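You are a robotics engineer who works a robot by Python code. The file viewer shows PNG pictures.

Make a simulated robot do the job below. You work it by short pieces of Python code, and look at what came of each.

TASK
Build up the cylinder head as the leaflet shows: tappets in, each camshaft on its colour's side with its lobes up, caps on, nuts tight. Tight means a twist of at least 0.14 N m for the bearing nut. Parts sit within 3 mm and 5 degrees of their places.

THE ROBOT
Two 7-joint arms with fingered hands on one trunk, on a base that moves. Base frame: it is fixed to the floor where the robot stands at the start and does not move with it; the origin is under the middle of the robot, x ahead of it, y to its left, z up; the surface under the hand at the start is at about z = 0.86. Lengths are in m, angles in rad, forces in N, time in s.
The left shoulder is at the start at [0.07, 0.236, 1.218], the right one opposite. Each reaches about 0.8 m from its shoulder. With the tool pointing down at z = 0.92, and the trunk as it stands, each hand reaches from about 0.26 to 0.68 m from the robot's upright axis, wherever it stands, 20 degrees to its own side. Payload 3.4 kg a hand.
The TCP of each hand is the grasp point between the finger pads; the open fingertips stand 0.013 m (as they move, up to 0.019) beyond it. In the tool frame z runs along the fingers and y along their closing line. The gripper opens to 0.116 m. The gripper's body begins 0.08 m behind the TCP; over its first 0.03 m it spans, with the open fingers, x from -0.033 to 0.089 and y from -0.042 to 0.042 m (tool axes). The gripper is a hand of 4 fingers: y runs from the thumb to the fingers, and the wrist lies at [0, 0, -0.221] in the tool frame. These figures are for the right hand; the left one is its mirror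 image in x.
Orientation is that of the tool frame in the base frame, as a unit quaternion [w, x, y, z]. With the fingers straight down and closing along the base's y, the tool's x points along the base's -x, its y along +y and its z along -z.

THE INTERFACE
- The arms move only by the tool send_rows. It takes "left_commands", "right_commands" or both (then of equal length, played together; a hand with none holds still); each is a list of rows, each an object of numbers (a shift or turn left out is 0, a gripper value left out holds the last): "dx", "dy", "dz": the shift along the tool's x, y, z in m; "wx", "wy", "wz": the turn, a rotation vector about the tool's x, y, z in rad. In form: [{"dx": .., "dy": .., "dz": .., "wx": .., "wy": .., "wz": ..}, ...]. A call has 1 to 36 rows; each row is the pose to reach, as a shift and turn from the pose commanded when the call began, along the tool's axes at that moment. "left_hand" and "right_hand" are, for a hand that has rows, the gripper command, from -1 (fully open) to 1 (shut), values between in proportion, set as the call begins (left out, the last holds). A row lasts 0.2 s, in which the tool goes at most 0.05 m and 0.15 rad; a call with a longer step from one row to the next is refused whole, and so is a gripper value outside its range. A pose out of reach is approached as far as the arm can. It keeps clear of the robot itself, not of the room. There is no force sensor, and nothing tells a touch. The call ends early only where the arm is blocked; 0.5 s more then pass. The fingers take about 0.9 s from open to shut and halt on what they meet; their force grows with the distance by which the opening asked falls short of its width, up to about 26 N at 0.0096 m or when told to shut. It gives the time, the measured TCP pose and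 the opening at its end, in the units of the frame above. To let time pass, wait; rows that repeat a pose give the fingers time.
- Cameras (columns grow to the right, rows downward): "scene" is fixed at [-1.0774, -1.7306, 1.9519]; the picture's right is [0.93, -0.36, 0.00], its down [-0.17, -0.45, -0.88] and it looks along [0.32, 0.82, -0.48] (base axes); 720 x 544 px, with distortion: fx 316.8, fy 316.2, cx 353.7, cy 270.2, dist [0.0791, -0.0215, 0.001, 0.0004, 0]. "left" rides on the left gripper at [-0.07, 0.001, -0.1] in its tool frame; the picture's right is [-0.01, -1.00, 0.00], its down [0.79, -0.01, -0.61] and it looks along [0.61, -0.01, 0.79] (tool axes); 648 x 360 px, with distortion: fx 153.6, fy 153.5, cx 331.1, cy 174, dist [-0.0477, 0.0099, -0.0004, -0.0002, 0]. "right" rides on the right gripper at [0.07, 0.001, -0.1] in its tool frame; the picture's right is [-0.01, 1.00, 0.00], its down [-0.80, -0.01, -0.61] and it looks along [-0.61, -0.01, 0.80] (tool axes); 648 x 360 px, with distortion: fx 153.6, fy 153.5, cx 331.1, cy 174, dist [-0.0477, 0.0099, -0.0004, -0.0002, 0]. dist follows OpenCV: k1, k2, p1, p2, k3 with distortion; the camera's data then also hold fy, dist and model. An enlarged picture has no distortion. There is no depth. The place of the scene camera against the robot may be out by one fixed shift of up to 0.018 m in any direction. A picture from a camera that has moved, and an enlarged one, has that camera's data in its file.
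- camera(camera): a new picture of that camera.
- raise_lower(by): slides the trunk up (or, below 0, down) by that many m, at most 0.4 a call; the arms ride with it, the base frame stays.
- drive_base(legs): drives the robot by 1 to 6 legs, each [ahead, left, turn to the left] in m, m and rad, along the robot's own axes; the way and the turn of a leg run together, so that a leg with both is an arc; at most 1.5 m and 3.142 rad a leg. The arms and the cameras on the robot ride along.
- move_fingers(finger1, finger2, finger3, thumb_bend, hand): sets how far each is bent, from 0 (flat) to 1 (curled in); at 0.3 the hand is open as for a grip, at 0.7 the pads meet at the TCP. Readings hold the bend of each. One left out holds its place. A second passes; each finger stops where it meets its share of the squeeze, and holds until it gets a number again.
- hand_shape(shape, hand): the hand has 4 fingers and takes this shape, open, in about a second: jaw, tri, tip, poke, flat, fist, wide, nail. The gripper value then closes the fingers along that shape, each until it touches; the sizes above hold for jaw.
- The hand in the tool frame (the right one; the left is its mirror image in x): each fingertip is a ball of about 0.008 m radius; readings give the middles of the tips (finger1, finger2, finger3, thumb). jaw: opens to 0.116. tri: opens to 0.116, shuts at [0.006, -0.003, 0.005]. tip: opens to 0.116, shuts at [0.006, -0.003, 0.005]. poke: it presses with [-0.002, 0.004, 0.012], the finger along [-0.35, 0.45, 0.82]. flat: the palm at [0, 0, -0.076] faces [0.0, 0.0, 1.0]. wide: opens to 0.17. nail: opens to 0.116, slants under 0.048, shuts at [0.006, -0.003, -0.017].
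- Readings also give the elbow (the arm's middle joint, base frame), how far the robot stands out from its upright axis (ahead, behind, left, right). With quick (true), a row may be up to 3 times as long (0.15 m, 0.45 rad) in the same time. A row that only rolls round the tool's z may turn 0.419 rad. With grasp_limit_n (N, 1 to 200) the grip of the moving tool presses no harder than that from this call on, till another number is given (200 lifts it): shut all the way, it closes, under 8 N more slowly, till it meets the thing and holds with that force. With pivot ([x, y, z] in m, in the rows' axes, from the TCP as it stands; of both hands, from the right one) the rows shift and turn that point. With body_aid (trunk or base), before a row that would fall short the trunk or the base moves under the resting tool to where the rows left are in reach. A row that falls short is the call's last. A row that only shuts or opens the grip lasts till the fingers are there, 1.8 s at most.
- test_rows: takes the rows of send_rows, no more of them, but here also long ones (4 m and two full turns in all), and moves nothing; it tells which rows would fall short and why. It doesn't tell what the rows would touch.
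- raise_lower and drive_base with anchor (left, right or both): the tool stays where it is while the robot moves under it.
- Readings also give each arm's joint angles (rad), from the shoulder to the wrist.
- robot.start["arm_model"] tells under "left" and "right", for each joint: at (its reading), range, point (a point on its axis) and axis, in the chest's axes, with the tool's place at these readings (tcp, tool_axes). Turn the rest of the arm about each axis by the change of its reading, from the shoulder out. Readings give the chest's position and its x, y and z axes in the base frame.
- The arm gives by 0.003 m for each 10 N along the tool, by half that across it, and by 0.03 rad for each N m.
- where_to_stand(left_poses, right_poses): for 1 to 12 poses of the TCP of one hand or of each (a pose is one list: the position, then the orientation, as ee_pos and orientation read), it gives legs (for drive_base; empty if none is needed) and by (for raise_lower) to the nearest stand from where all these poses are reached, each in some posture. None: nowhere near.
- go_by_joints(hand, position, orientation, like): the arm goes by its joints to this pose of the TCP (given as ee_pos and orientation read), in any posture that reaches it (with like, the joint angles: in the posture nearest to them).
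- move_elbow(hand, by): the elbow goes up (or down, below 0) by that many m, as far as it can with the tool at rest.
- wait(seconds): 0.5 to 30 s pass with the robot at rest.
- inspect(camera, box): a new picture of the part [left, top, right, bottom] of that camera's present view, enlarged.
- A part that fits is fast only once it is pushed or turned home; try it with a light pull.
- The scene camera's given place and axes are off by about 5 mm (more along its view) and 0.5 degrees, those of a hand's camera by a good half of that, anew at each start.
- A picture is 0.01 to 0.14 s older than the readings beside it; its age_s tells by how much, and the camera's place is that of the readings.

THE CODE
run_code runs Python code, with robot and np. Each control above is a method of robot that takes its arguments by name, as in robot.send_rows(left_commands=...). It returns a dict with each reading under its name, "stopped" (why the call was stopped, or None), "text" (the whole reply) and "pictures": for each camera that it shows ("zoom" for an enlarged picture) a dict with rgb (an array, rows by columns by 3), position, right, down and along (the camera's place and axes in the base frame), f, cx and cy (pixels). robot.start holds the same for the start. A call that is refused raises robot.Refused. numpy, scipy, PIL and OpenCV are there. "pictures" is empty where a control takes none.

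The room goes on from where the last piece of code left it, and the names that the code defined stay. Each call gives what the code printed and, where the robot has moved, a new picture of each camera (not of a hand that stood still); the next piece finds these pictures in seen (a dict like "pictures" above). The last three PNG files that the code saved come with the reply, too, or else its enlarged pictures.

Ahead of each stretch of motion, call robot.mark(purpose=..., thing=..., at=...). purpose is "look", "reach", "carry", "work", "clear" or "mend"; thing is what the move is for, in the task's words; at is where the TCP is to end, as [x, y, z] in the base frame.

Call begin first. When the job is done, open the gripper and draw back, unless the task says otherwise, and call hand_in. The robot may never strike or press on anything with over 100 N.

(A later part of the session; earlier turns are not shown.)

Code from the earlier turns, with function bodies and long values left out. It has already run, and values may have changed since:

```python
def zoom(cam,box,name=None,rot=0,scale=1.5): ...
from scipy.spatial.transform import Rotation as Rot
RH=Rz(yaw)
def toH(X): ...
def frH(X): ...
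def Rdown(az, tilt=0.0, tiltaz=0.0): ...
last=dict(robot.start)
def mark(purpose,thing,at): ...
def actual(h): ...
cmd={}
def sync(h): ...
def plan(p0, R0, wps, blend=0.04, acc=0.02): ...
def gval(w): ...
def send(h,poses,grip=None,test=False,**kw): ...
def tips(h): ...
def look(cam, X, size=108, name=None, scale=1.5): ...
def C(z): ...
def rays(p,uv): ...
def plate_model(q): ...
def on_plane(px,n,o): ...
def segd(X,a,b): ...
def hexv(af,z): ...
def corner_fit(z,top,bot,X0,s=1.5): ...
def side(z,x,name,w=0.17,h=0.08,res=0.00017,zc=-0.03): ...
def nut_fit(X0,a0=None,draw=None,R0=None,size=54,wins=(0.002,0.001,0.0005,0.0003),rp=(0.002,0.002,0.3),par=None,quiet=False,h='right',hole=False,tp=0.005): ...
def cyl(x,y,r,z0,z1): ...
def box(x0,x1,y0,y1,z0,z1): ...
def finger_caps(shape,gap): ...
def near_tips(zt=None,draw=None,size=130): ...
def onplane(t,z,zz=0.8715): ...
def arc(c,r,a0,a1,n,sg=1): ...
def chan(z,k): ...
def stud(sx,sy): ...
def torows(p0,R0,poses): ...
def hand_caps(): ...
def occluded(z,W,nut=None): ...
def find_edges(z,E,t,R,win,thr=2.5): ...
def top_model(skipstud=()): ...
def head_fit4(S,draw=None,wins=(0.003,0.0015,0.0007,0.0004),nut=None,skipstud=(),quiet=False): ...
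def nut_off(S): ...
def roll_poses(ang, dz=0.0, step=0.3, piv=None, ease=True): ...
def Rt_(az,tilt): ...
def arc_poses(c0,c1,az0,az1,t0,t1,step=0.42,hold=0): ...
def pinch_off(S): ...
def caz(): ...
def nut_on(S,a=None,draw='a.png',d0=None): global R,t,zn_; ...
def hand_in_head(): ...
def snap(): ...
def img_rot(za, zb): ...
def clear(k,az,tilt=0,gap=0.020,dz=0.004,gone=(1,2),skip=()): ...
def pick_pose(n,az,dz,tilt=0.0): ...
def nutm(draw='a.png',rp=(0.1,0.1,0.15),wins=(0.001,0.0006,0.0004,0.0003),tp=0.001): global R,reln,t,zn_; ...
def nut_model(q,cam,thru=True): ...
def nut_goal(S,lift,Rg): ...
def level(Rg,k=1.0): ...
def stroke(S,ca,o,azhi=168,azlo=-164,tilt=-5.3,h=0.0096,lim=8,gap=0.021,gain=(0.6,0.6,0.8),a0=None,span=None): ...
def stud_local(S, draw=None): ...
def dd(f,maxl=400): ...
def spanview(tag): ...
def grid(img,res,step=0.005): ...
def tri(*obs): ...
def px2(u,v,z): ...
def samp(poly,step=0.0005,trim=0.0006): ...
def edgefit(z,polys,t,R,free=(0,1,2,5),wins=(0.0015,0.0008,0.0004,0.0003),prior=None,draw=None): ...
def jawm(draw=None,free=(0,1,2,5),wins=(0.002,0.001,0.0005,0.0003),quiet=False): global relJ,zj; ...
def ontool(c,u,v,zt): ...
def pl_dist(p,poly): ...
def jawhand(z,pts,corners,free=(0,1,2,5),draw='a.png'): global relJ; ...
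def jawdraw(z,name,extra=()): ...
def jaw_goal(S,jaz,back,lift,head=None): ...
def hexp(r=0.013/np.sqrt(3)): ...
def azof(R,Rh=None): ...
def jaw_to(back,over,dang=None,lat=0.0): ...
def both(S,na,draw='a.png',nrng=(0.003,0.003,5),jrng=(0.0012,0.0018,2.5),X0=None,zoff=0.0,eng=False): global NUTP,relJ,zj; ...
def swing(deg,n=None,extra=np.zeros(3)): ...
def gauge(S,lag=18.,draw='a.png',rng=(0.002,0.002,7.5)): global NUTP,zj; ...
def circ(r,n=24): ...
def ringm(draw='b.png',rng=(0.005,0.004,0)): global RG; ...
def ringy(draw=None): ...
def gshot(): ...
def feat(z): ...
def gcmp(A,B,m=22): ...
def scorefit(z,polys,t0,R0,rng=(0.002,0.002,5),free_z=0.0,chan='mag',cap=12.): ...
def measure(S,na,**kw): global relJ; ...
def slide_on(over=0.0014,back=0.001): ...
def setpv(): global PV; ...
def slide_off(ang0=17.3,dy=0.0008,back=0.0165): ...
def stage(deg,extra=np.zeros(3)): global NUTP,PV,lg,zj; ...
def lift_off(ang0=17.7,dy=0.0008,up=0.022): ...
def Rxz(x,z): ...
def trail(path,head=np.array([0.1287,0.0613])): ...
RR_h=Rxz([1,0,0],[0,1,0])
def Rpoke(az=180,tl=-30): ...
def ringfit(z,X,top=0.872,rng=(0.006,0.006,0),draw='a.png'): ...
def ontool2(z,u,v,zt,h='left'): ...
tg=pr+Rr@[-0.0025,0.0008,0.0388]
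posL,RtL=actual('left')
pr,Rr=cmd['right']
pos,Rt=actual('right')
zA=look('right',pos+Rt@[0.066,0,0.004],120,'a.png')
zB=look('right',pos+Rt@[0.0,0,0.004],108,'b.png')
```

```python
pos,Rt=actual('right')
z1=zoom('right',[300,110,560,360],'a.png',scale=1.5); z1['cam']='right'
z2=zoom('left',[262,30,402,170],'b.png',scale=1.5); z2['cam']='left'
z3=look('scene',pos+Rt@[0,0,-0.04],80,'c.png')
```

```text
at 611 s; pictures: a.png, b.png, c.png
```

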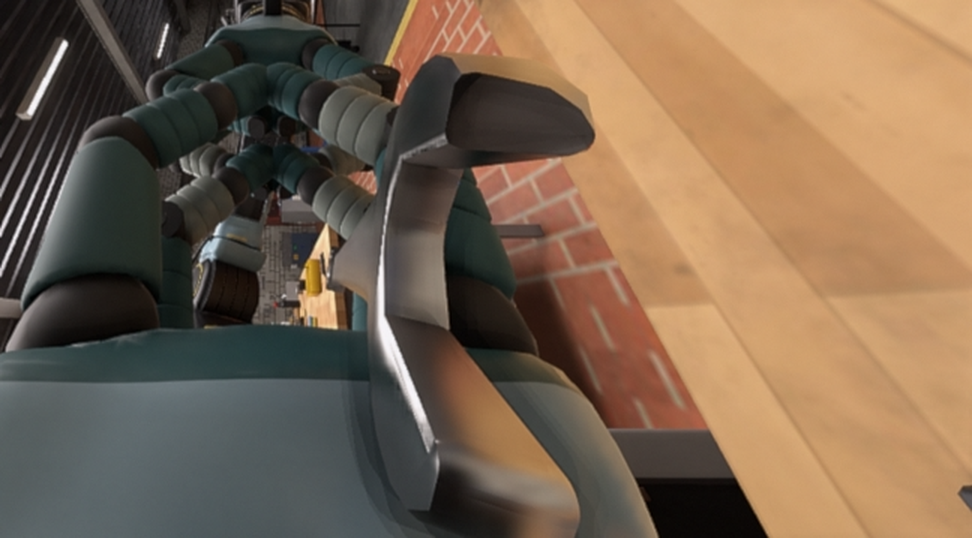

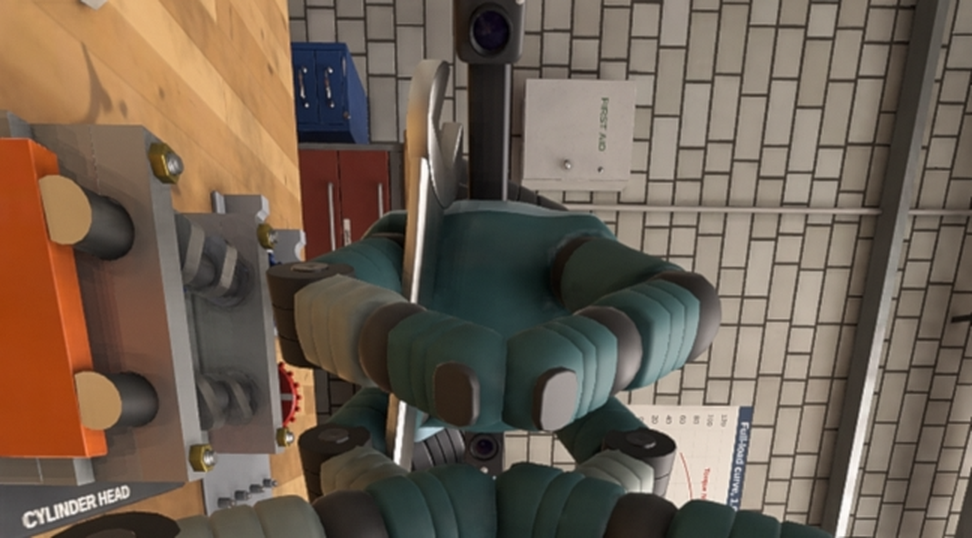

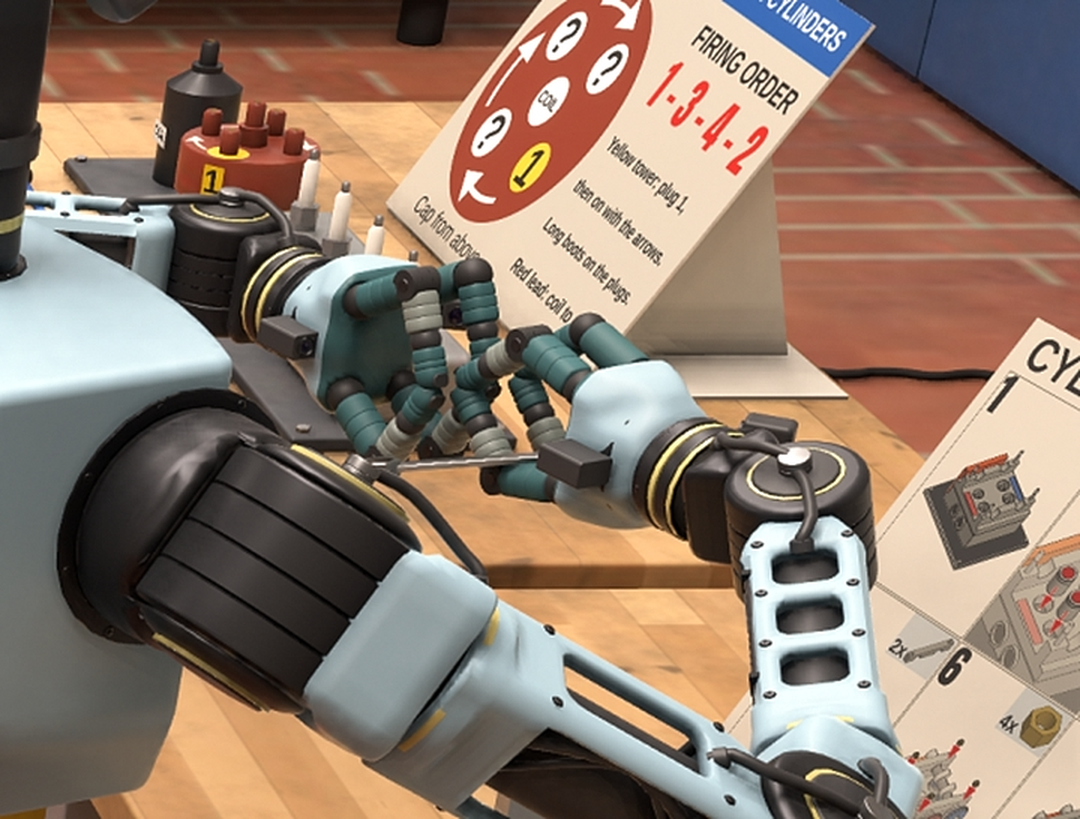

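```python
pos,Rt=actual('right')
def rayT(z,u,v,s=1.5):
    c=C(z); return Rt.T@(np.array(c['position'])-pos), Rt.T@rays(c,[[u/s,v/s]])[0]
def ony(z,u,v,y):
    o,d=rayT(z,u,v); return o+d*(y-o[1])/d[1]
print(z1['rgb'].shape,z2['rgb'].shape,z3['rgb'].shape)
for y0 in (0.009,0.011,0.013,0.015):
    A=ony(z1,402,157,y0); B=ony(z1,383,315,y0); At=ony(z1,465,168,y0+0.0045); Bt=ony(z1,448,327,y0+0.0045)
    tA=ony(z1,445,140,y0); tB=ony(z1,435,446,y0)
    print(y0,'A',np.round(A*1000,1),'B',np.round(B*1000,1),'gap %.1f'%(np.linalg.norm(A-B)*1000),'lower',np.round(At*1000,1),np.round(Bt*1000,1),'tips',np.round(tA*1000,1),np.round(tB*1000,1))
o,d=rayT(z1,325,265); print('ring ray',np.round((o+d*0.17)*1000,1),np.round((o+d*0.19)*1000,1))
z4=zoom('right',[340,190,400,240],'a.png',scale=1.5); z4['cam']='right'
z5=zoom('left',[300,35,360,95],'b.png',scale=1.5); z5['cam']='left'
z6=zoom('left',[290,100,360,230],'c.png',scale=1.5); z6['cam']='left'
```

```text
(359, 648, 3) (359, 648, 3) (546, 720, 3)
0.009 A [ 58.3   9.  -84.9] B [ 46.3   9.  -89.3] gap 12.8 lower [ 57.2  13.5 -84.7] [ 46.3  13.5 -90.2] tips [ 62.3   9.  -88.2] [ 48.9   9.  -96.8]
0.011 A [ 55.1  11.  -81.2] B [ 40.1  11.  -86.6] gap 16.0 lower [ 54.9  15.5 -82.3] [ 42.4  15.5 -88.6] tips [ 60.   11.  -85.3] [ 43.4  11.  -96. ]
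0.013 A [ 51.9  13.  -77.5] B [ 33.9  13.  -84. ] gap 19.2 lower [ 52.7  17.5 -79.9] [ 38.4  17.5 -87.1] tips [ 57.8  13.  -82.5] [ 37.9  13.  -95.3]
0.015 A [ 48.7  15.  -73.8] B [ 27.7  15.  -81.4] gap 22.3 lower [ 50.4  19.5 -77.5] [ 34.4  19.5 -85.5] tips [ 55.5  15.  -79.6] [ 32.3  15.  -94.5]
ring ray [-73.5  25.6 -14.7] [-90.6  28.5  -4.7]
at 614 s; pictures: a.png, b.png, c.png
```

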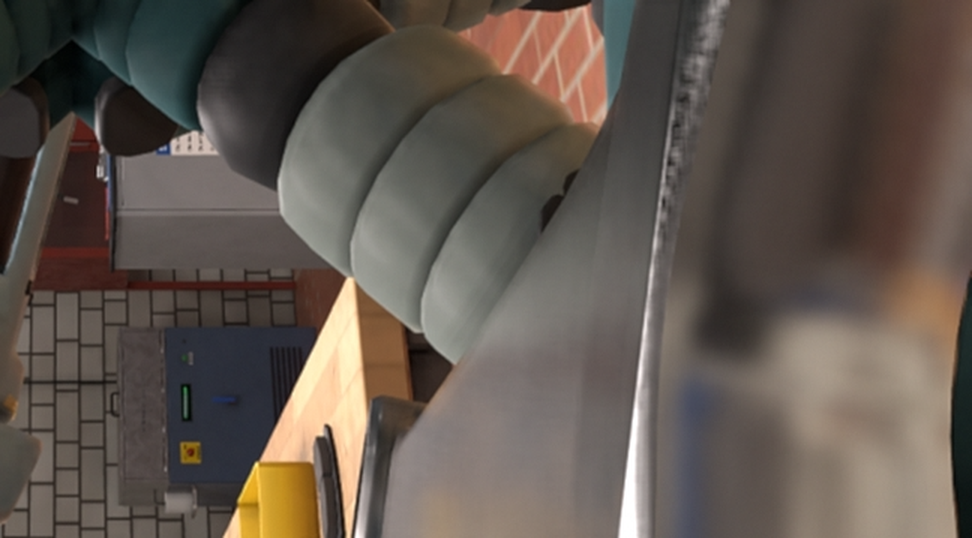

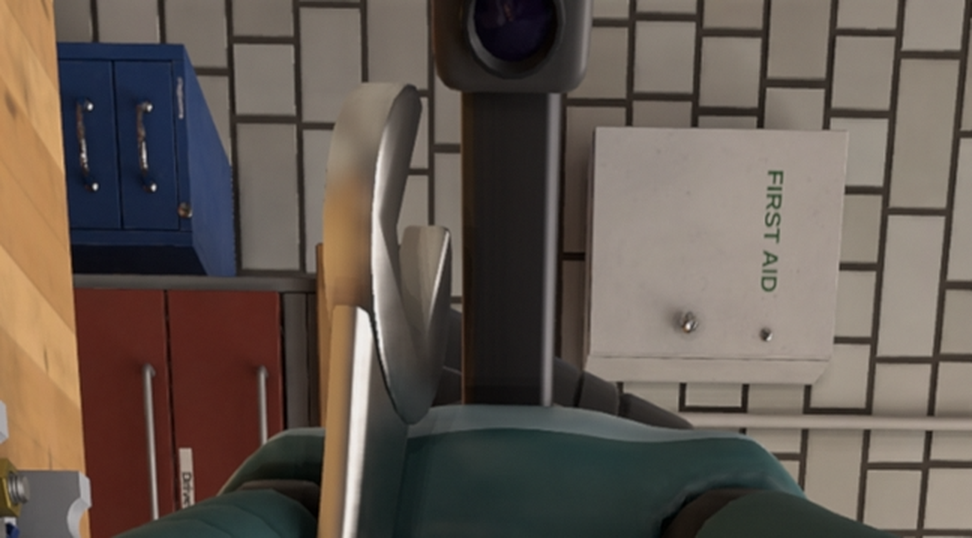

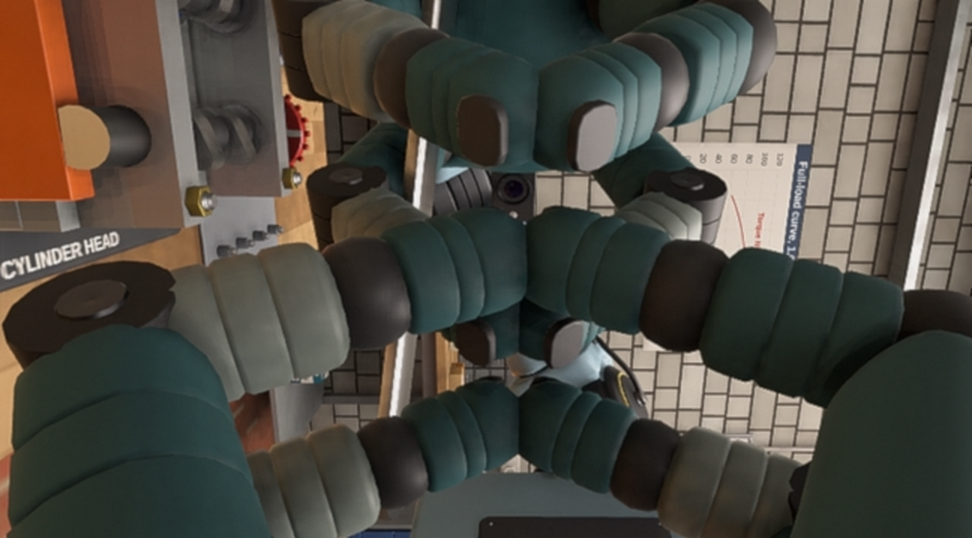

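```python
def onzt(z,u,v,zt):
    o,d=rayT(z,u,v); return o+d*(zt-o[2])/d[2]
print('A tip',np.round(onzt(z5,395,84,-0.084)*1000,1),'B tip',np.round(onzt(z5,425,227,-0.096)*1000,1))
print('shoulder',np.round(onzt(z5,345,307,-0.065)*1000,1))
print('shaft pts',[np.round(onzt(z6,u,v,zz)*1000,1) for u,v,zz in ((432,10,-0.05),(422,170,-0.04),(402,380,-0.025))])
full=robot.camera(camera='left')['pictures']['left']
print(np.abs(full['rgb'].astype(int)-seen['left']['rgb']).mean())
tips('right'); print(last['text'][:300])
```

```text
A tip [ 65.3  12.1 -84. ] B tip [ 53.5   9.7 -96. ]
shoulder [ 46.9  16.6 -65. ]
shaft pts [array([ 22.5,  17.9, -50. ]), array([ -9.6,  21.2, -40. ]), array([-62.3,  28.5, -25. ])]
7.171656378600823
[[ 19.2   3.4   0.8]
 [-19.1   4.6   1. ]
 [-19.   -5.    1.8]
 [ 18.   -6.5   0.8]] [0.73, 0.72, 0.72, 0.68] 0.0096
time_s: 0.0
left_ee_pos: [0.4769, 0.0009, 1.2315]
left_orientation: [0.0, 0.0, 1.0, 0.0]
left_opening: 0.1158
left_shape: jaw
left_bend: [0.3, 0.3, 0.3, 0.3]
left_fingertips: [[-0.0184, 0.0659, 0.0051], [0.0184, 0.0653, 0.0047], [0.0188, -0.0656, 0.0054], [-0.0193, -0.066, 0.0043]]
left_joint angles
at 616 s; pictures: none, as the robot has not moved
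```

```python
sync('left'); sync('right')
pl,Rl=cmd['left']
wl=[(pl+[0,0.06,0],Rl,0.03),(np.array([0.47,0.2,1.15]),Rl,0.045)]
Pl=plan(pl,Rl,wl,0.03,0.015); r=send('left',Pl,test=True); assert 'every row' in r['text']
mark('mend','spanner',wl[-1][0]); send('left',Pl,grip=gval(0.024))
pr,Rr=cmd['right']
def Rroll(deg): return Rot.from_rotvec([-np.radians(deg),0,0]).as_matrix()@RR_h
w_=[(pr+[-0.005,-0.008,-0.025],Rroll(50),0.02,0.075)]
Pr=plan(pr,Rr,w_,0.03,0.008); r=send('right',Pr+[(pr+[-0.01,-0.02,-0.08],Rroll(90))],test=True); assert 'every row' in r['text']
mark('mend','spanner',w_[-1][0]); send('right',Pr)
pos,Rt=actual('right'); tips('right')
z3=look('scene',pos+Rt@[0,0,-0.03],80,'c.png')
z2=look('left',pos+Rt@[0,0,-0.03],130,'b.png')
```

```text
9 every row is in reach
left fingertips at the last pose, as now bent (base frame): [[0.49, 0.217, 1.144], [0.452, 0.217, 1.144], [0.452, 0.217, 1.156], [0.49, 0.216, 1.156]]
left t 620.8 H [-0.1917  0.4022  1.1499] err mm [ 1.4  1.9 -0.1] mrad [-1.1  2.7 -4.8] open 0.0235 q [0.848, 1.562, -1.007, 1.648, -0.007, 1.489, -1.731]
16 every row is in reach
right fingertips at the last pose, as now bent (base frame): [[0.562, -0.02, 1.039], [0.524, -0.022, 1.039], [0.524, -0.012, 1.038], [0.561, -0.011, 1.039]]
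right t 624.6 H [-0.048   0.2374  1.0939] err mm [-1.1  1.4 -0.3] mrad [-3.2  1.   4.2] open 0.0096 q [1.667, 0.412, -1.496, 1.56, -1.178, 1.049, -0.48]
[[ 19.2   3.4   0.8]
 [-19.1   4.6   1. ]
 [-19.   -5.    1.8]
 [ 18.   -6.5   0.8]] [0.73, 0.72, 0.72, 0.68] 0.0096
at 626 s; pictures: scene, right, left, c.png, b.png
```

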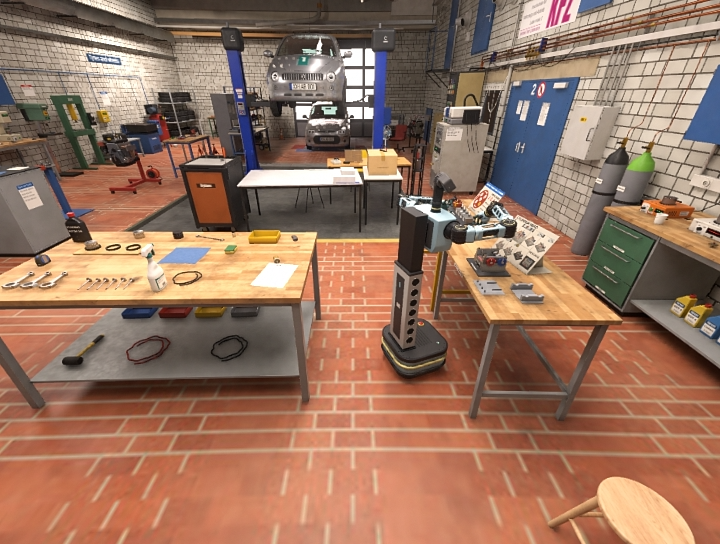

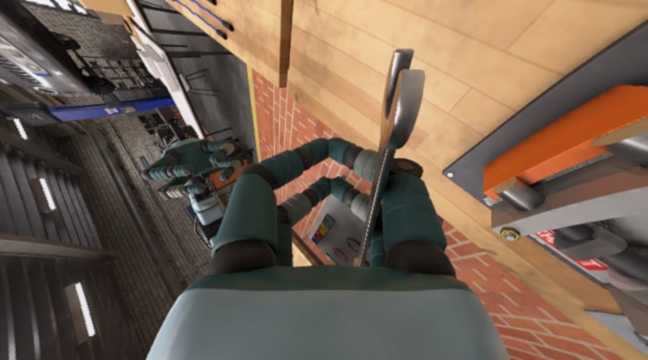

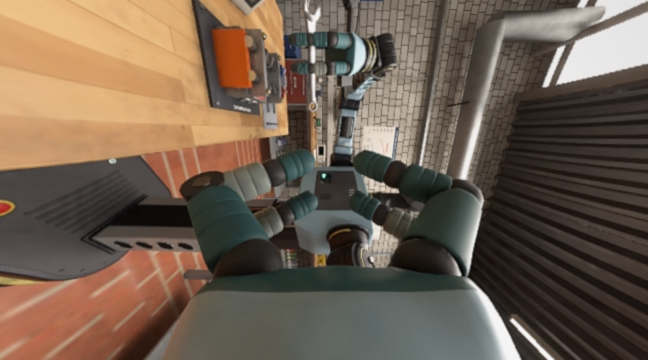

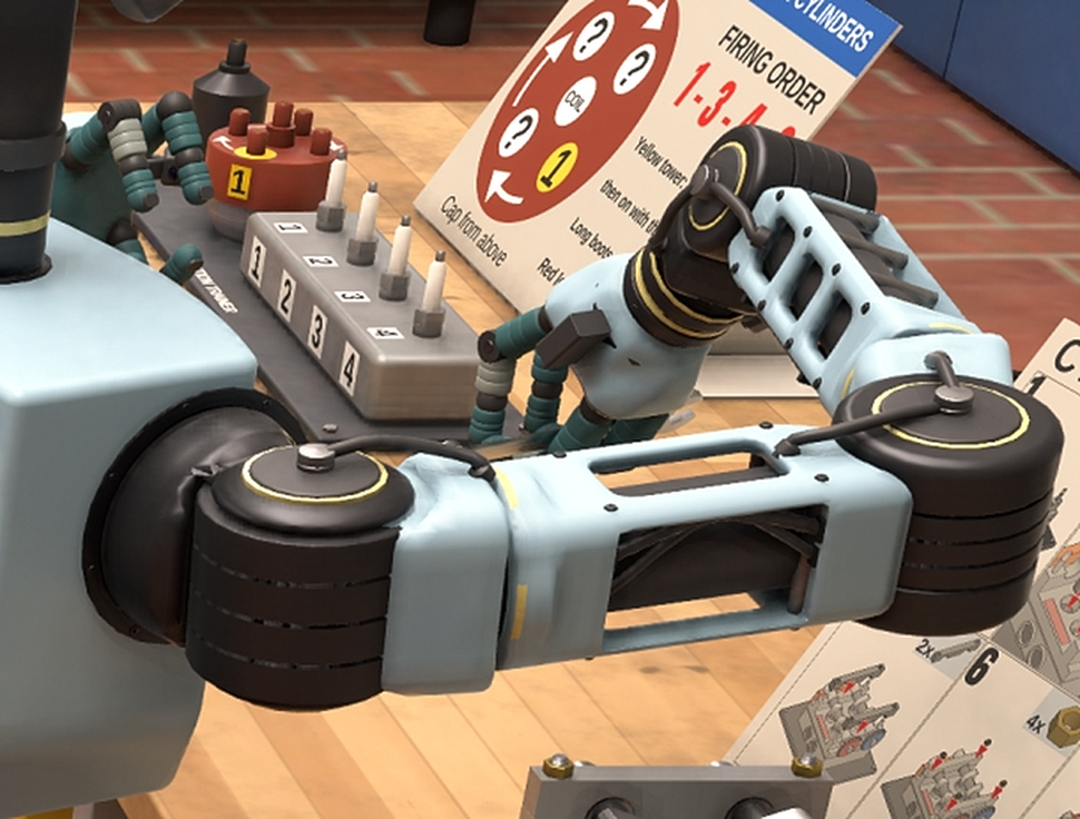

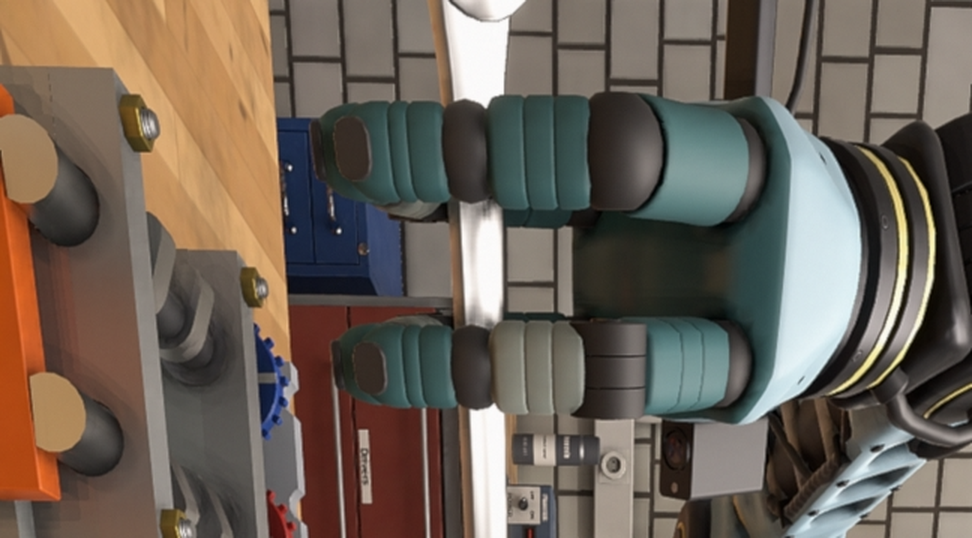

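```python
import inspect as _i
r=robot.camera(camera='right')
from PIL import Image
Image.fromarray(r['pictures']['right']['rgb']).resize((1296,720),Image.LANCZOS).save('r0.png')
print(r['text'])
```

```text
taken
at 628 s; pictures: r0.png
```

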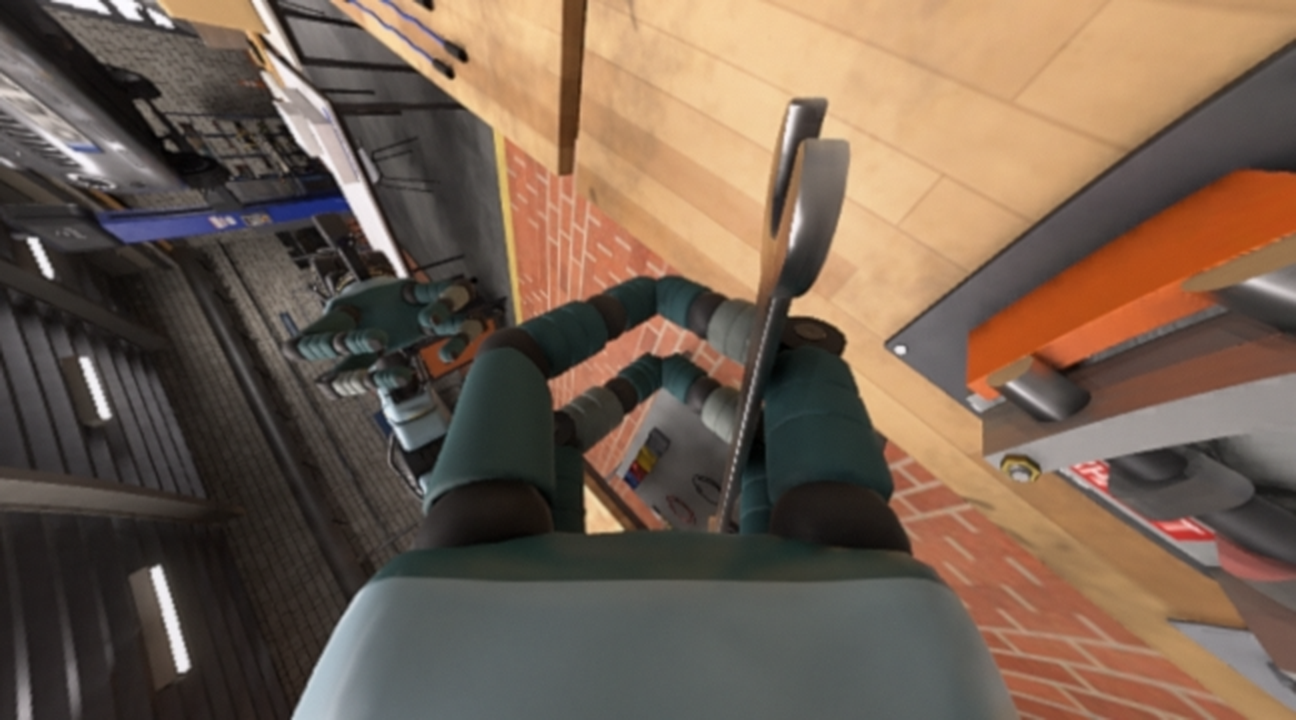

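```python
p0,R0=sync('right')
print(p0,toH(p0))
pg=np.array([0.54,-0.02,1.04]); print(toH(pg))
mark('mend','spanner',pg)
ps=plan(p0,R0,[(pg,Rroll(90),0.015,0.07)])
print(len(ps))
send('right',ps,test=True)
r=send('right',ps)
p=robot.camera(camera='right')['pictures']['right']
Image.fromarray(p['rgb']).resize((1296,720),Image.LANCZOS).save('r0.png')
```

```text
[ 0.5468 -0.0042  1.0939] [-0.048   0.2374  1.0939]
[-0.0486  0.2202  1.04  ]
12
12 every row is in reach
right fingertips at the last pose, as now bent (base frame): [[0.56, -0.023, 1.04], [0.522, -0.025, 1.04], [0.522, -0.015, 1.039], [0.559, -0.014, 1.041]]
right t 633.5 H [-0.0496  0.2209  1.0412] err mm [-0.9  0.6  1.2] mrad [ 3.2  2.1 -1. ] open 0.0012 q [1.841, -0.017, -1.724, 1.21, -1.262, 1.517, -0.37]
at 634 s; pictures: scene, right, r0.png
```

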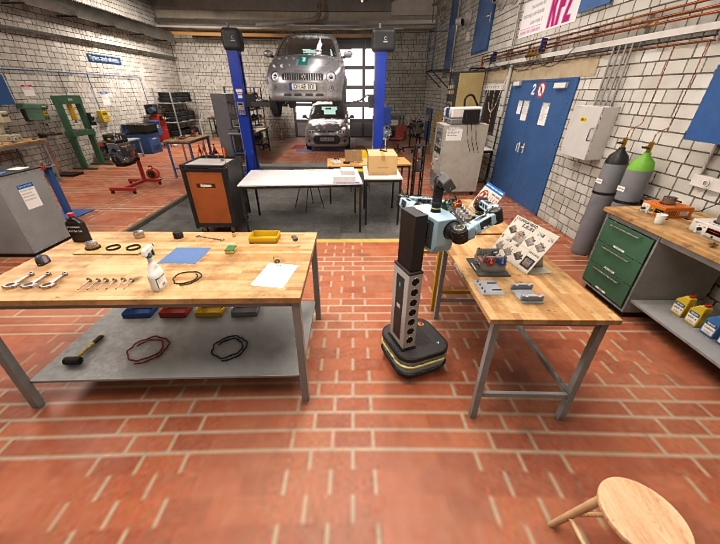

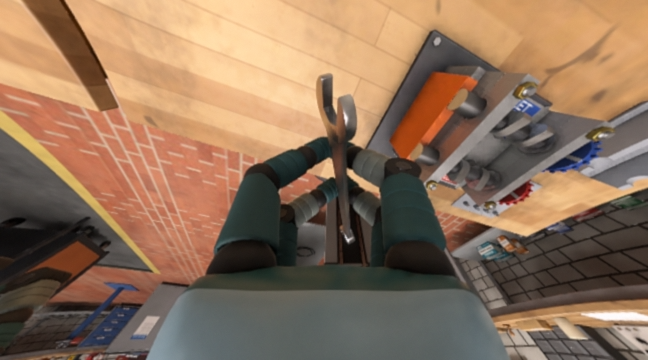

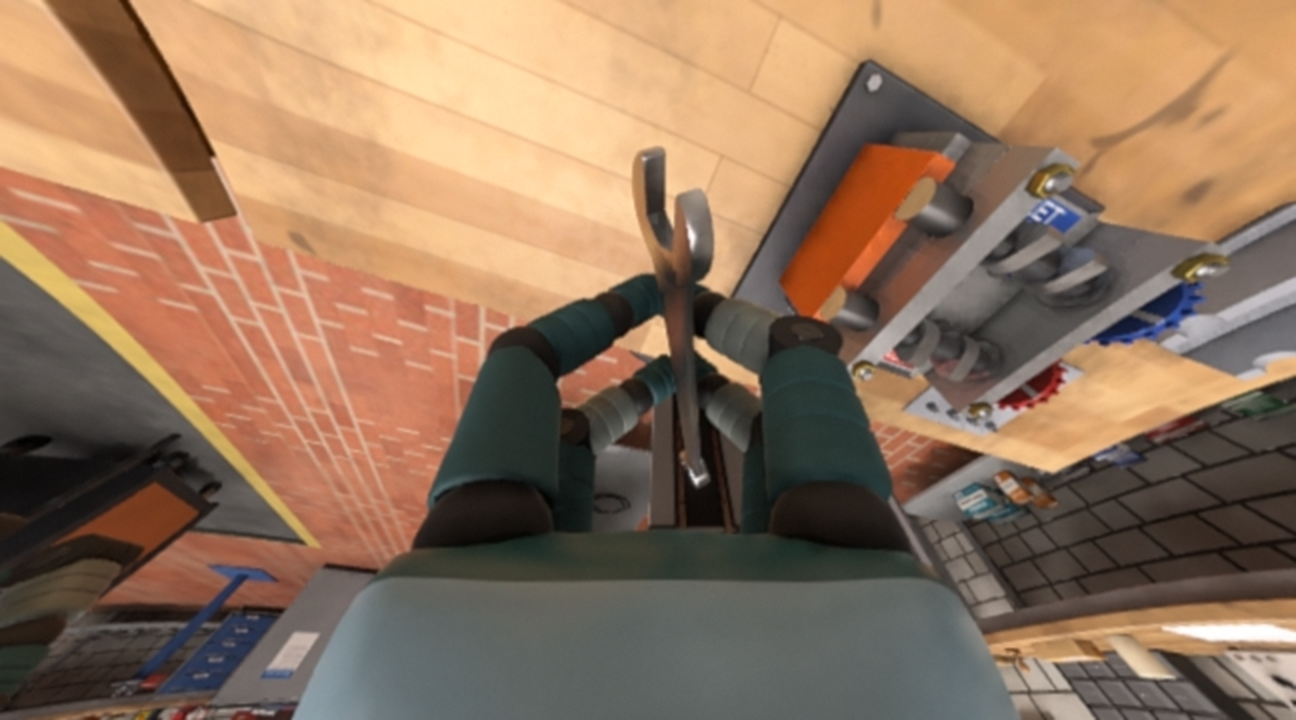

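```python
z=zoom('right',[270,60,414,260],'z0.png')
print(z['rgb'].shape)
z2=zoom('right',[288,120,396,200],'z1.png')
tips('right')
z3=look('left',actual('right')[0],size=144,name='z2.png')
```

```text
(359, 648, 3)
[[ 19.2   3.4   0.8]
 [-19.3  10.    4.8]
 [-18.3   1.5  -0.6]
 [ 18.9  -4.2   3.3]] [0.73, 0.68, 0.75, 0.74] 0.0012
at 634 s; pictures: z0.png, z1.png, z2.png
```

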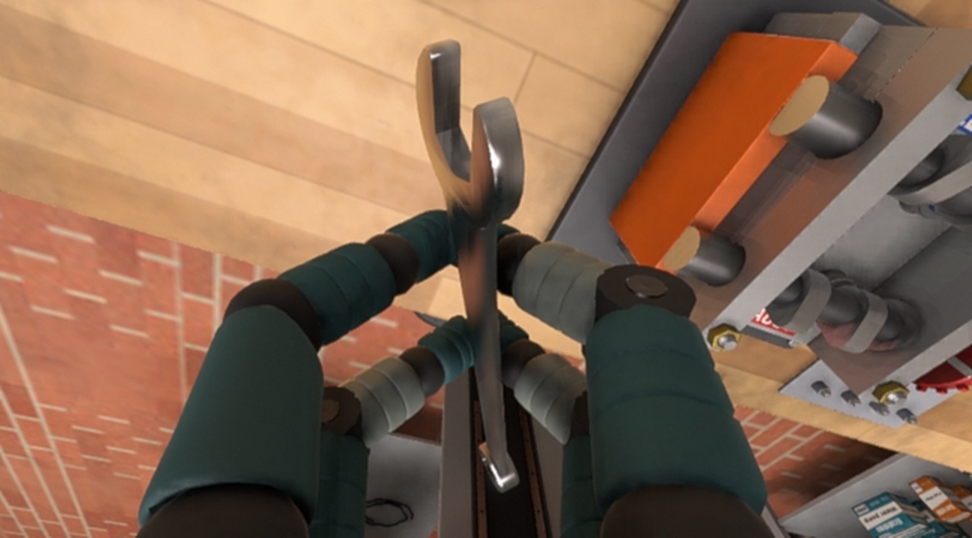

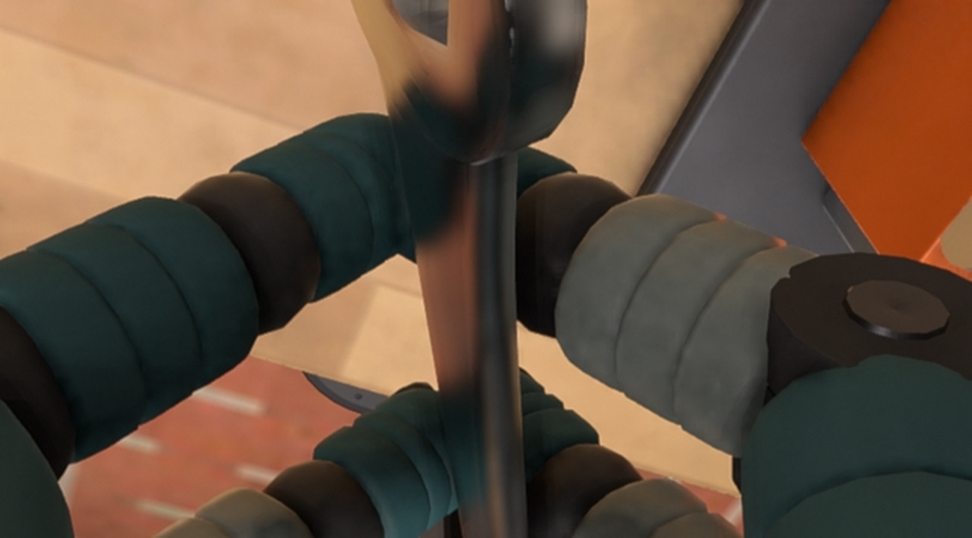

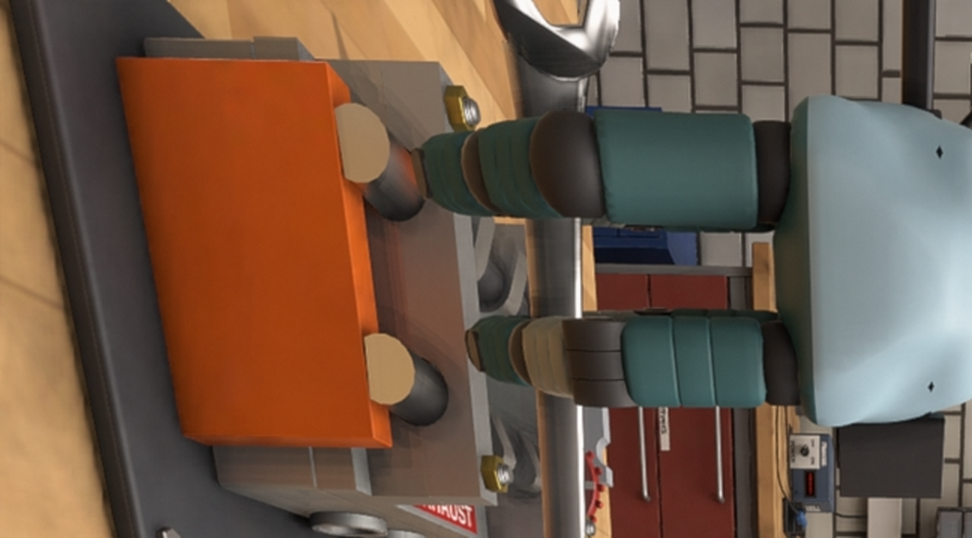

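```python
z=look('scene',frH([-0.062,-0.26,0.875]),size=90,name='z0.png')
print(robot.start['arm_model']['right'])
p0,R0=sync('right')
def Rlean(az,th): # pointing down at az, then rolled about tool x so that tool -y goes down
    return Rdown(az)@Rot.from_rotvec([np.radians(th),0,0]).as_matrix()
R=Rlean(0,55); print(np.round(R,2), np.round(Rdown(0),2), np.round(Rdown(-90),2))
for az,P in [(0,frH([-0.05,-0.26,1.03])),(-30,frH([-0.05,-0.26,1.03])),(-60,frH([-0.06,-0.26,1.0])),(-90,frH([-0.06,-0.26,1.0])),(30,frH([-0.05,-0.26,1.03]))]:
    for th in (55,-55):
        R=Rlean(az,th)
        if R[2,1]>0: break
    print(az,th,P)
    ps=plan(p0,R0,[(frH([-0.05,-0.05,1.07]),Rdown(az/2)),(P,R)])
    send('right',ps,test=True)
```

```text
{'at': [0.80372, 2.25392, -0.16301, 2.17468, -0.73705, 1.83731, 1.94796], 'range': [[-1.15192, 2.96706], [-0.40143, 2.56563], [-2.56563, 2.56563], [0.03491, 2.51327], [-2.86234, 2.86234], [-2.00713, 2.00713], [-3.00197, 3.00197]], 'point': [[0.0678, -0.1675, 0.0004], [0.0678, -0.2344, 0.0005], [0.0304, -0.298, 0.0365], [-0.0346, -0.4493, 0.1383], [0.0543, -0.4346, 0.1846], [0.2392, -0.3611, 0.2394], [0.2393, -0.3612, 0.1844]], 'axis': [[0.0, -1.0, 0.0013], [-0.6927, -0.001, -0.7213], [-0.4553, -0.775, 0.4383], [-0.4396, 0.6238, 0.6462], [0.8959, 0.3564, 0.2653], [-0.3691, 0.9294, -0.0023], [0.0028, -0.0014, -1.0]], 'slides': [False, False, False, False, False, False, False], 'tcp': [0.2398, -0.3614, 0.0179], 'tool_axes': [[-1.0, -0.0008, -0.0028], [-0.0008, 1.0, -0.0014], [0.0028, -0.0014, -1.0]]}
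[[ 0.93 -0.21  0.29]
 [-0.36 -0.54  0.76]
 [ 0.   -0.82 -0.57]] [[ 0.93 -0.36  0.  ]
 [-0.36 -0.93  0.  ]
 [ 0.    0.   -1.  ]] [[-0.36 -0.93  0.  ]
 [-0.93  0.36  0.  ]
 [ 0.    0.   -1.  ]]
0 -55 [ 0.3658 -0.4675  1.03  ]
16 every row is in reach
right fingertips at the last pose, as now bent (base frame): [[0.383, -0.478, 1.033], [0.345, -0.471, 1.036], [0.348, -0.463, 1.032], [0.384, -0.475, 1.025]]
-30 -55 [ 0.3658 -0.4675  1.03  ]
16 every row is in reach
right fingertips at the last pose, as now bent (base frame): [[0.376, -0.485, 1.033], [0.347, -0.46, 1.036], [0.354, -0.454, 1.032], [0.379, -0.483, 1.025]]
-60 -55 [ 0.3565 -0.4639  1.    ]
17 every row is in reach
right fingertips at the last pose, as now bent (base frame): [[0.357, -0.484, 1.003], [0.344, -0.448, 1.006], [0.353, -0.446, 1.002], [0.36, -0.484, 0.995]]
-90 -55 [ 0.3565 -0.4639  1.    ]
20 every row is in reach
right fingertips at the last pose, as now bent (base frame): [[0.348, -0.482, 1.003], [0.355, -0.444, 1.006], [0.363, -0.447, 1.002], [0.351, -0.483, 0.995]]
30 -55 [ 0.3658 -0.4675  1.03  ]
16 right hand would fall short: row 14, 15, 16 (row 14: joint 4, 6 at its end (1 is at the shoulder); short by 0.027 m and 0.122 rad; the last pose is in reach with the trunk moved by 0.1 m; with body_aid the robot looks for a place from which the rows are in reach)
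right fingertips at the last pose, as now bent (base frame): [[0.386, -0.468, 1.033], [0.349, -0.481, 1.036], [0.348, -0.473, 1.032], [0.385, -0.465, 1.025]]
at 634 s; pictures: scene, z0.png
```

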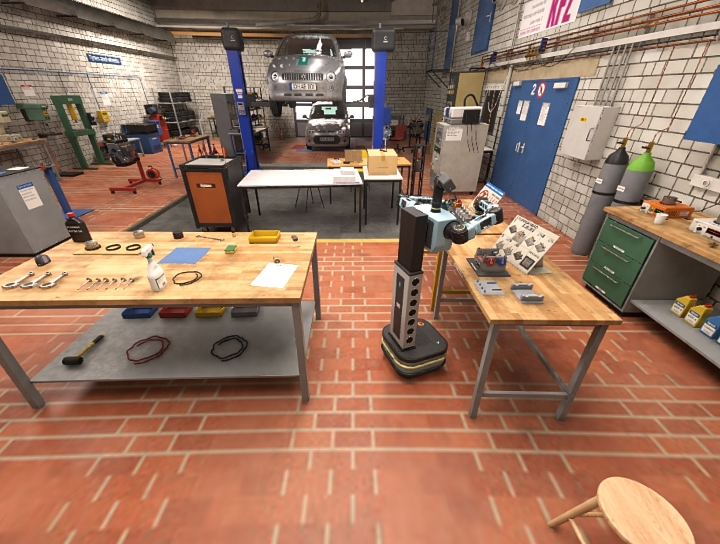

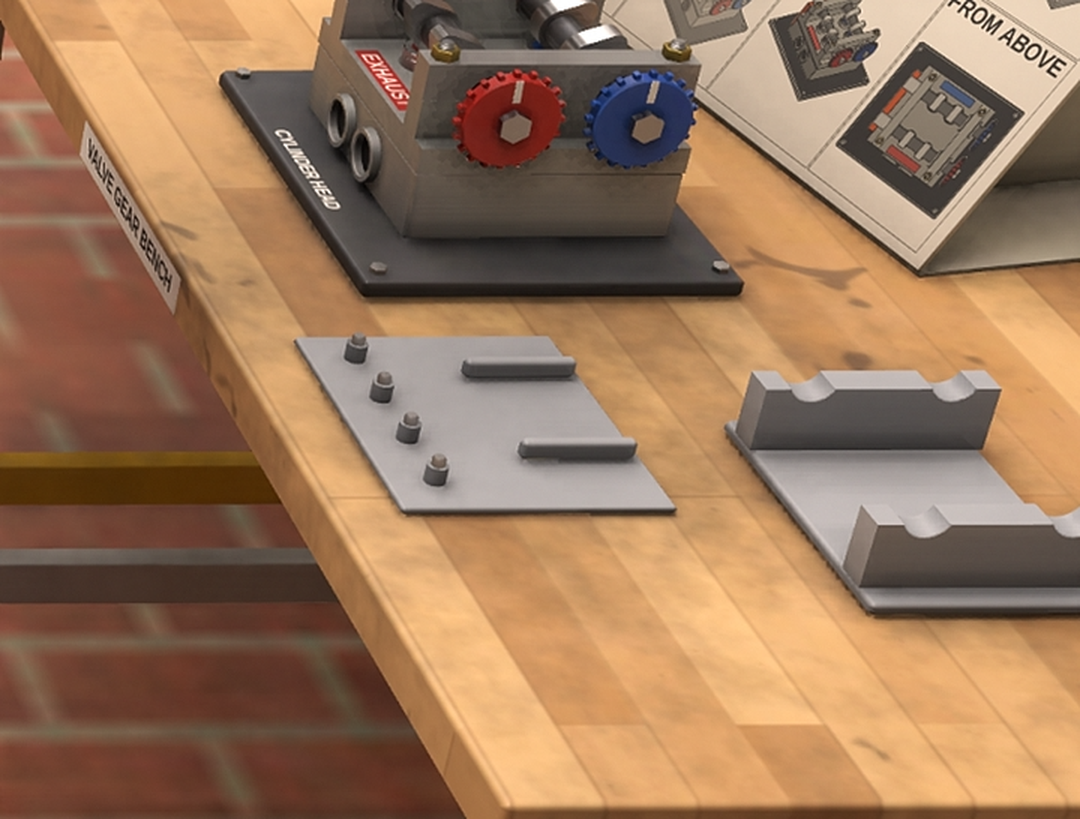

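```python
p0,R0=sync('right')
az0=azof(R0) if callable(azof) else None
print(az0)
wps=[(frH([-0.055,0.12,1.065]),Rlean(0,0),0.04,0.12),
     (frH([-0.06,-0.02,1.065]),Rlean(-35,0),0.04,0.12),
     (frH([-0.06,-0.14,1.045]),Rlean(-65,-8),0.035,0.12),
     (frH([-0.06,-0.21,1.01]),Rlean(-82,-22),0.03,0.11),
     (frH([-0.06,-0.25,0.975]),Rlean(-90,-38),0.025,0.10),
     (frH([-0.06,-0.26,0.955]),Rlean(-90,-55),0.02,0.08)]
ps=plan(p0,R0,wps)
print(len(ps), max(abs(R[2,0]) for p,R in ps))
r=send('right',ps,test=True)
if 'every row' in r['text']:
    mark('mend','spanner',wps[-1][0])
    send('right',ps)
    z=zoom('right',[252,50,432,270],'z0.png')
```

```text
21.04449040426145
25 0.008832166202718678
25 every row is in reach
right fingertips at the last pose, as now bent (base frame): [[0.348, -0.482, 0.958], [0.355, -0.444, 0.961], [0.363, -0.447, 0.957], [0.351, -0.483, 0.95]]
right t 639.2 H [-0.0606 -0.2627  0.9562] err mm [-0.6 -2.7  1.2] mrad [ 0.8  1.7 -6.7] open 0.0008 q [1.784, 1.237, -2.217, 1.557, -0.929, 1.918, 0.625]
at 639 s; pictures: scene, right, z0.png
```

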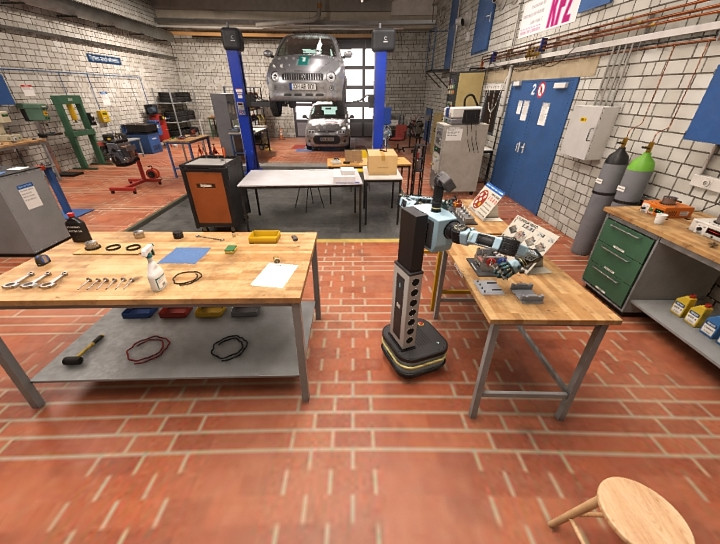

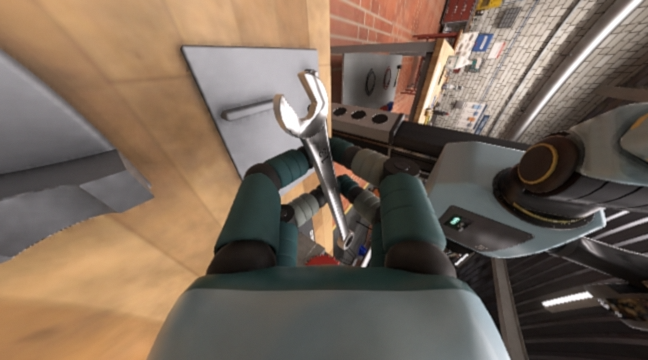

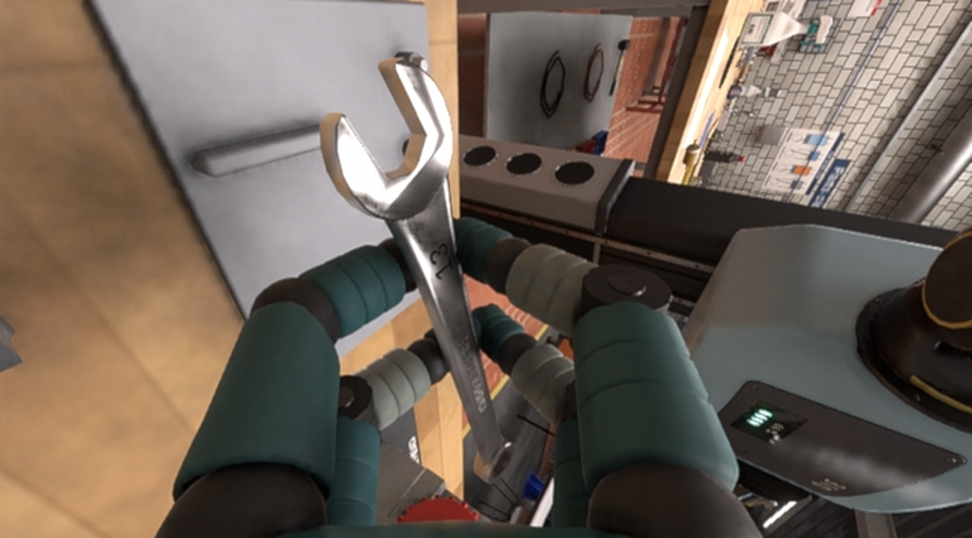

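```python
for zt in (-0.008,-0.012,-0.016):
    a=ontool2(z,388,140,zt,'right');b=ontool2(z,492,460,zt,'right');c=ontool2(z,432,262,zt,'right')
    print(zt,np.round(a*1000,1),np.round(b*1000,1),np.round(c*1000,1),np.linalg.norm(a-b))
zs=look('scene',actual('right')[0],size=60,name='z1.png')
tips('right')
```

```text
Traceback (most recent call last):
  File "code294", line 3, in <module>
    a=ontool2(z,388,140,zt,'right');b=ontool2(z,492,460,zt,'right');c=ontool2(z,432,262,zt,'right')
  File "code275", line 5, in ontool2
    pos,Rt=actual(h); c=C(z); d=Rt.T@rays(c,[[u/1.5,v/1.5]])[0]; o=Rt.T@(np.array(c['position'])-pos); return o+d*(zt-o[2])/d[2]
                        ~^^^
  File "code20", line 10, in C
    def C(z): return corrL(z,M[CAM[z['cam']]])
                                   ~^^^^^^^
KeyError: 'cam'
at 639 s; pictures: none, as the robot has not moved
```

```python
z['cam']='right'
for zt in (-0.008,-0.012,-0.016):
    a=ontool2(z,388,140,zt,'right');b=ontool2(z,492,460,zt,'right');c=ontool2(z,432,262,zt,'right')
    print(zt,np.round(a*1000,1),np.round(b*1000,1),np.round(c*1000,1),np.linalg.norm(a-b))
zs=look('scene',actual('right')[0],size=60,name='z1.png')
tips('right')
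```

```text
-0.008 [ 50.8 -15.9  -8. ] [-91.5  15.1  -8. ] [17.3 -7.3 -8. ] 0.1457335415261318
-0.012 [ 51.7 -15.2 -12. ] [-84.5  14.5 -12. ] [ 19.7  -7.  -12. ] 0.13939478784080087
-0.016 [ 52.6 -14.5 -16. ] [-77.4  13.9 -16. ] [ 22.   -6.6 -16. ] 0.13305603415546993
[[ 18.9   1.5   1.1]
 [-19.3  10.    4.8]
 [-18.3   1.5  -0.6]
 [ 18.9  -4.2   3.3]] [0.74, 0.68, 0.75, 0.74] 0.0008
at 639 s; pictures: z1.png
```

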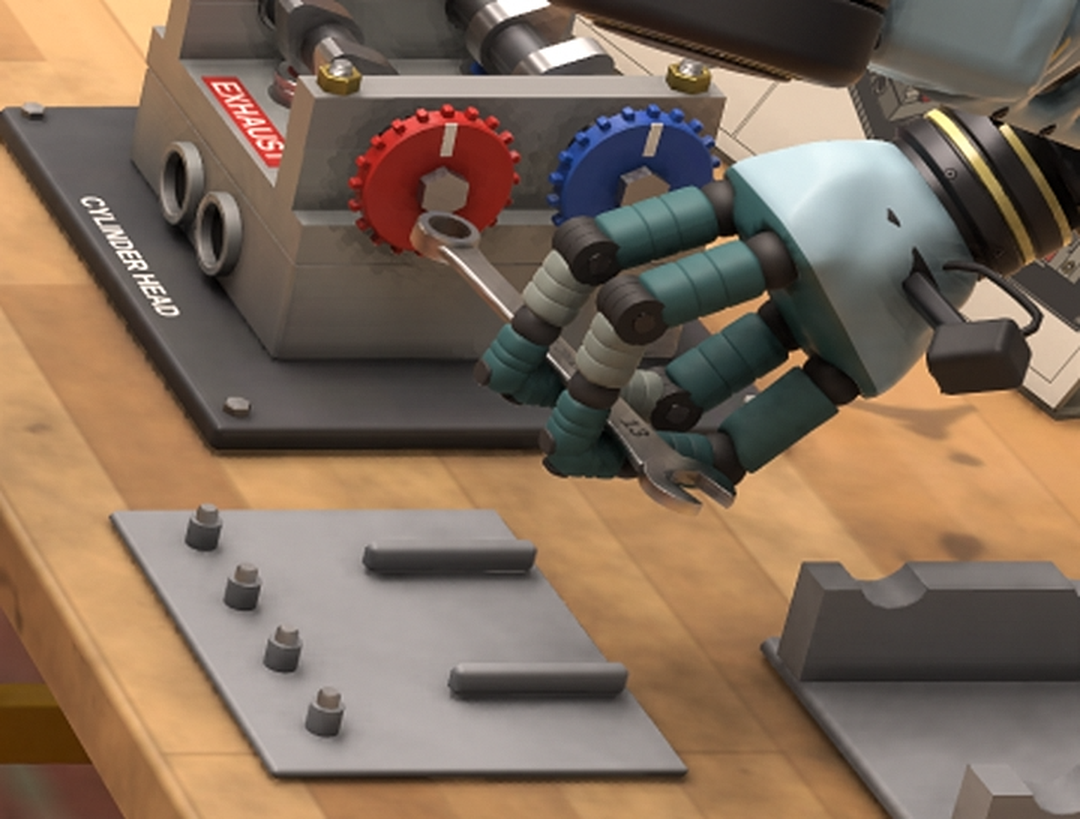

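```python
def tri2(za,pa,zb,pb):
    A=[];B=[]
    for zz,pp in((za,pa),(zb,pb)):
        c=C(zz);d=rays(c,[[pp[0]/1.5,pp[1]/1.5]])[0];d=d/np.linalg.norm(d);o=np.array(c['position'])
        Mx=np.eye(3)-np.outer(d,d);w=1/np.linalg.norm(o-actual('right')[0])**0.5
        A.append(Mx*w);B.append(Mx@o*w)
    X=np.linalg.lstsq(np.vstack(A),np.concatenate(B),rcond=None)[0]
    return X,[np.linalg.norm(a@X-b)/np.linalg.norm(a,2) for a,b in zip(A,B)]
pos,Rt=actual('right')
J,e1=tri2(z,(388,140),zs,(697,490));G,e2=tri2(z,(492,460),zs,(447,232))
Jt=Rt.T@(J-pos);Gt=Rt.T@(G-pos)
print(Jt*1000,Gt*1000,e1,e2,np.linalg.norm(J-G),toH(J),toH(G))
for th in(-40,-30,-20):
    R=Rlean(-90,th);print(th,np.round((R@(Jt-Gt))@RH*1000,1),np.round((R@Jt)@RH*1000,1),np.round((R@Gt)@RH*1000,1))
```

```text
[ 54.1833 -13.2823 -22.7432] [-94.5346  15.4455  -6.3806] [np.float64(6.610986494985337e-05), np.float64(0.0011570223361602398)] [np.float64(7.071213640028406e-05), np.float64(0.0012375690271326802)] 0.15234848031379686 [-0.0347 -0.3171  0.9583] [-0.0636 -0.1682  0.9726]
-40 [  32.5 -148.7   -5.9] [ 24.8 -54.2   8.9] [-7.7 94.5 14.8]
-30 [  33.1 -148.7   -0.2] [ 22.9 -54.2  13.1] [-10.2  94.5  13.2]
-20 [  32.6 -148.7    5.6] [ 20.3 -54.2  16.8] [-12.3  94.5  11.3]
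at 639 s; pictures: none, as the robot has not moved
```

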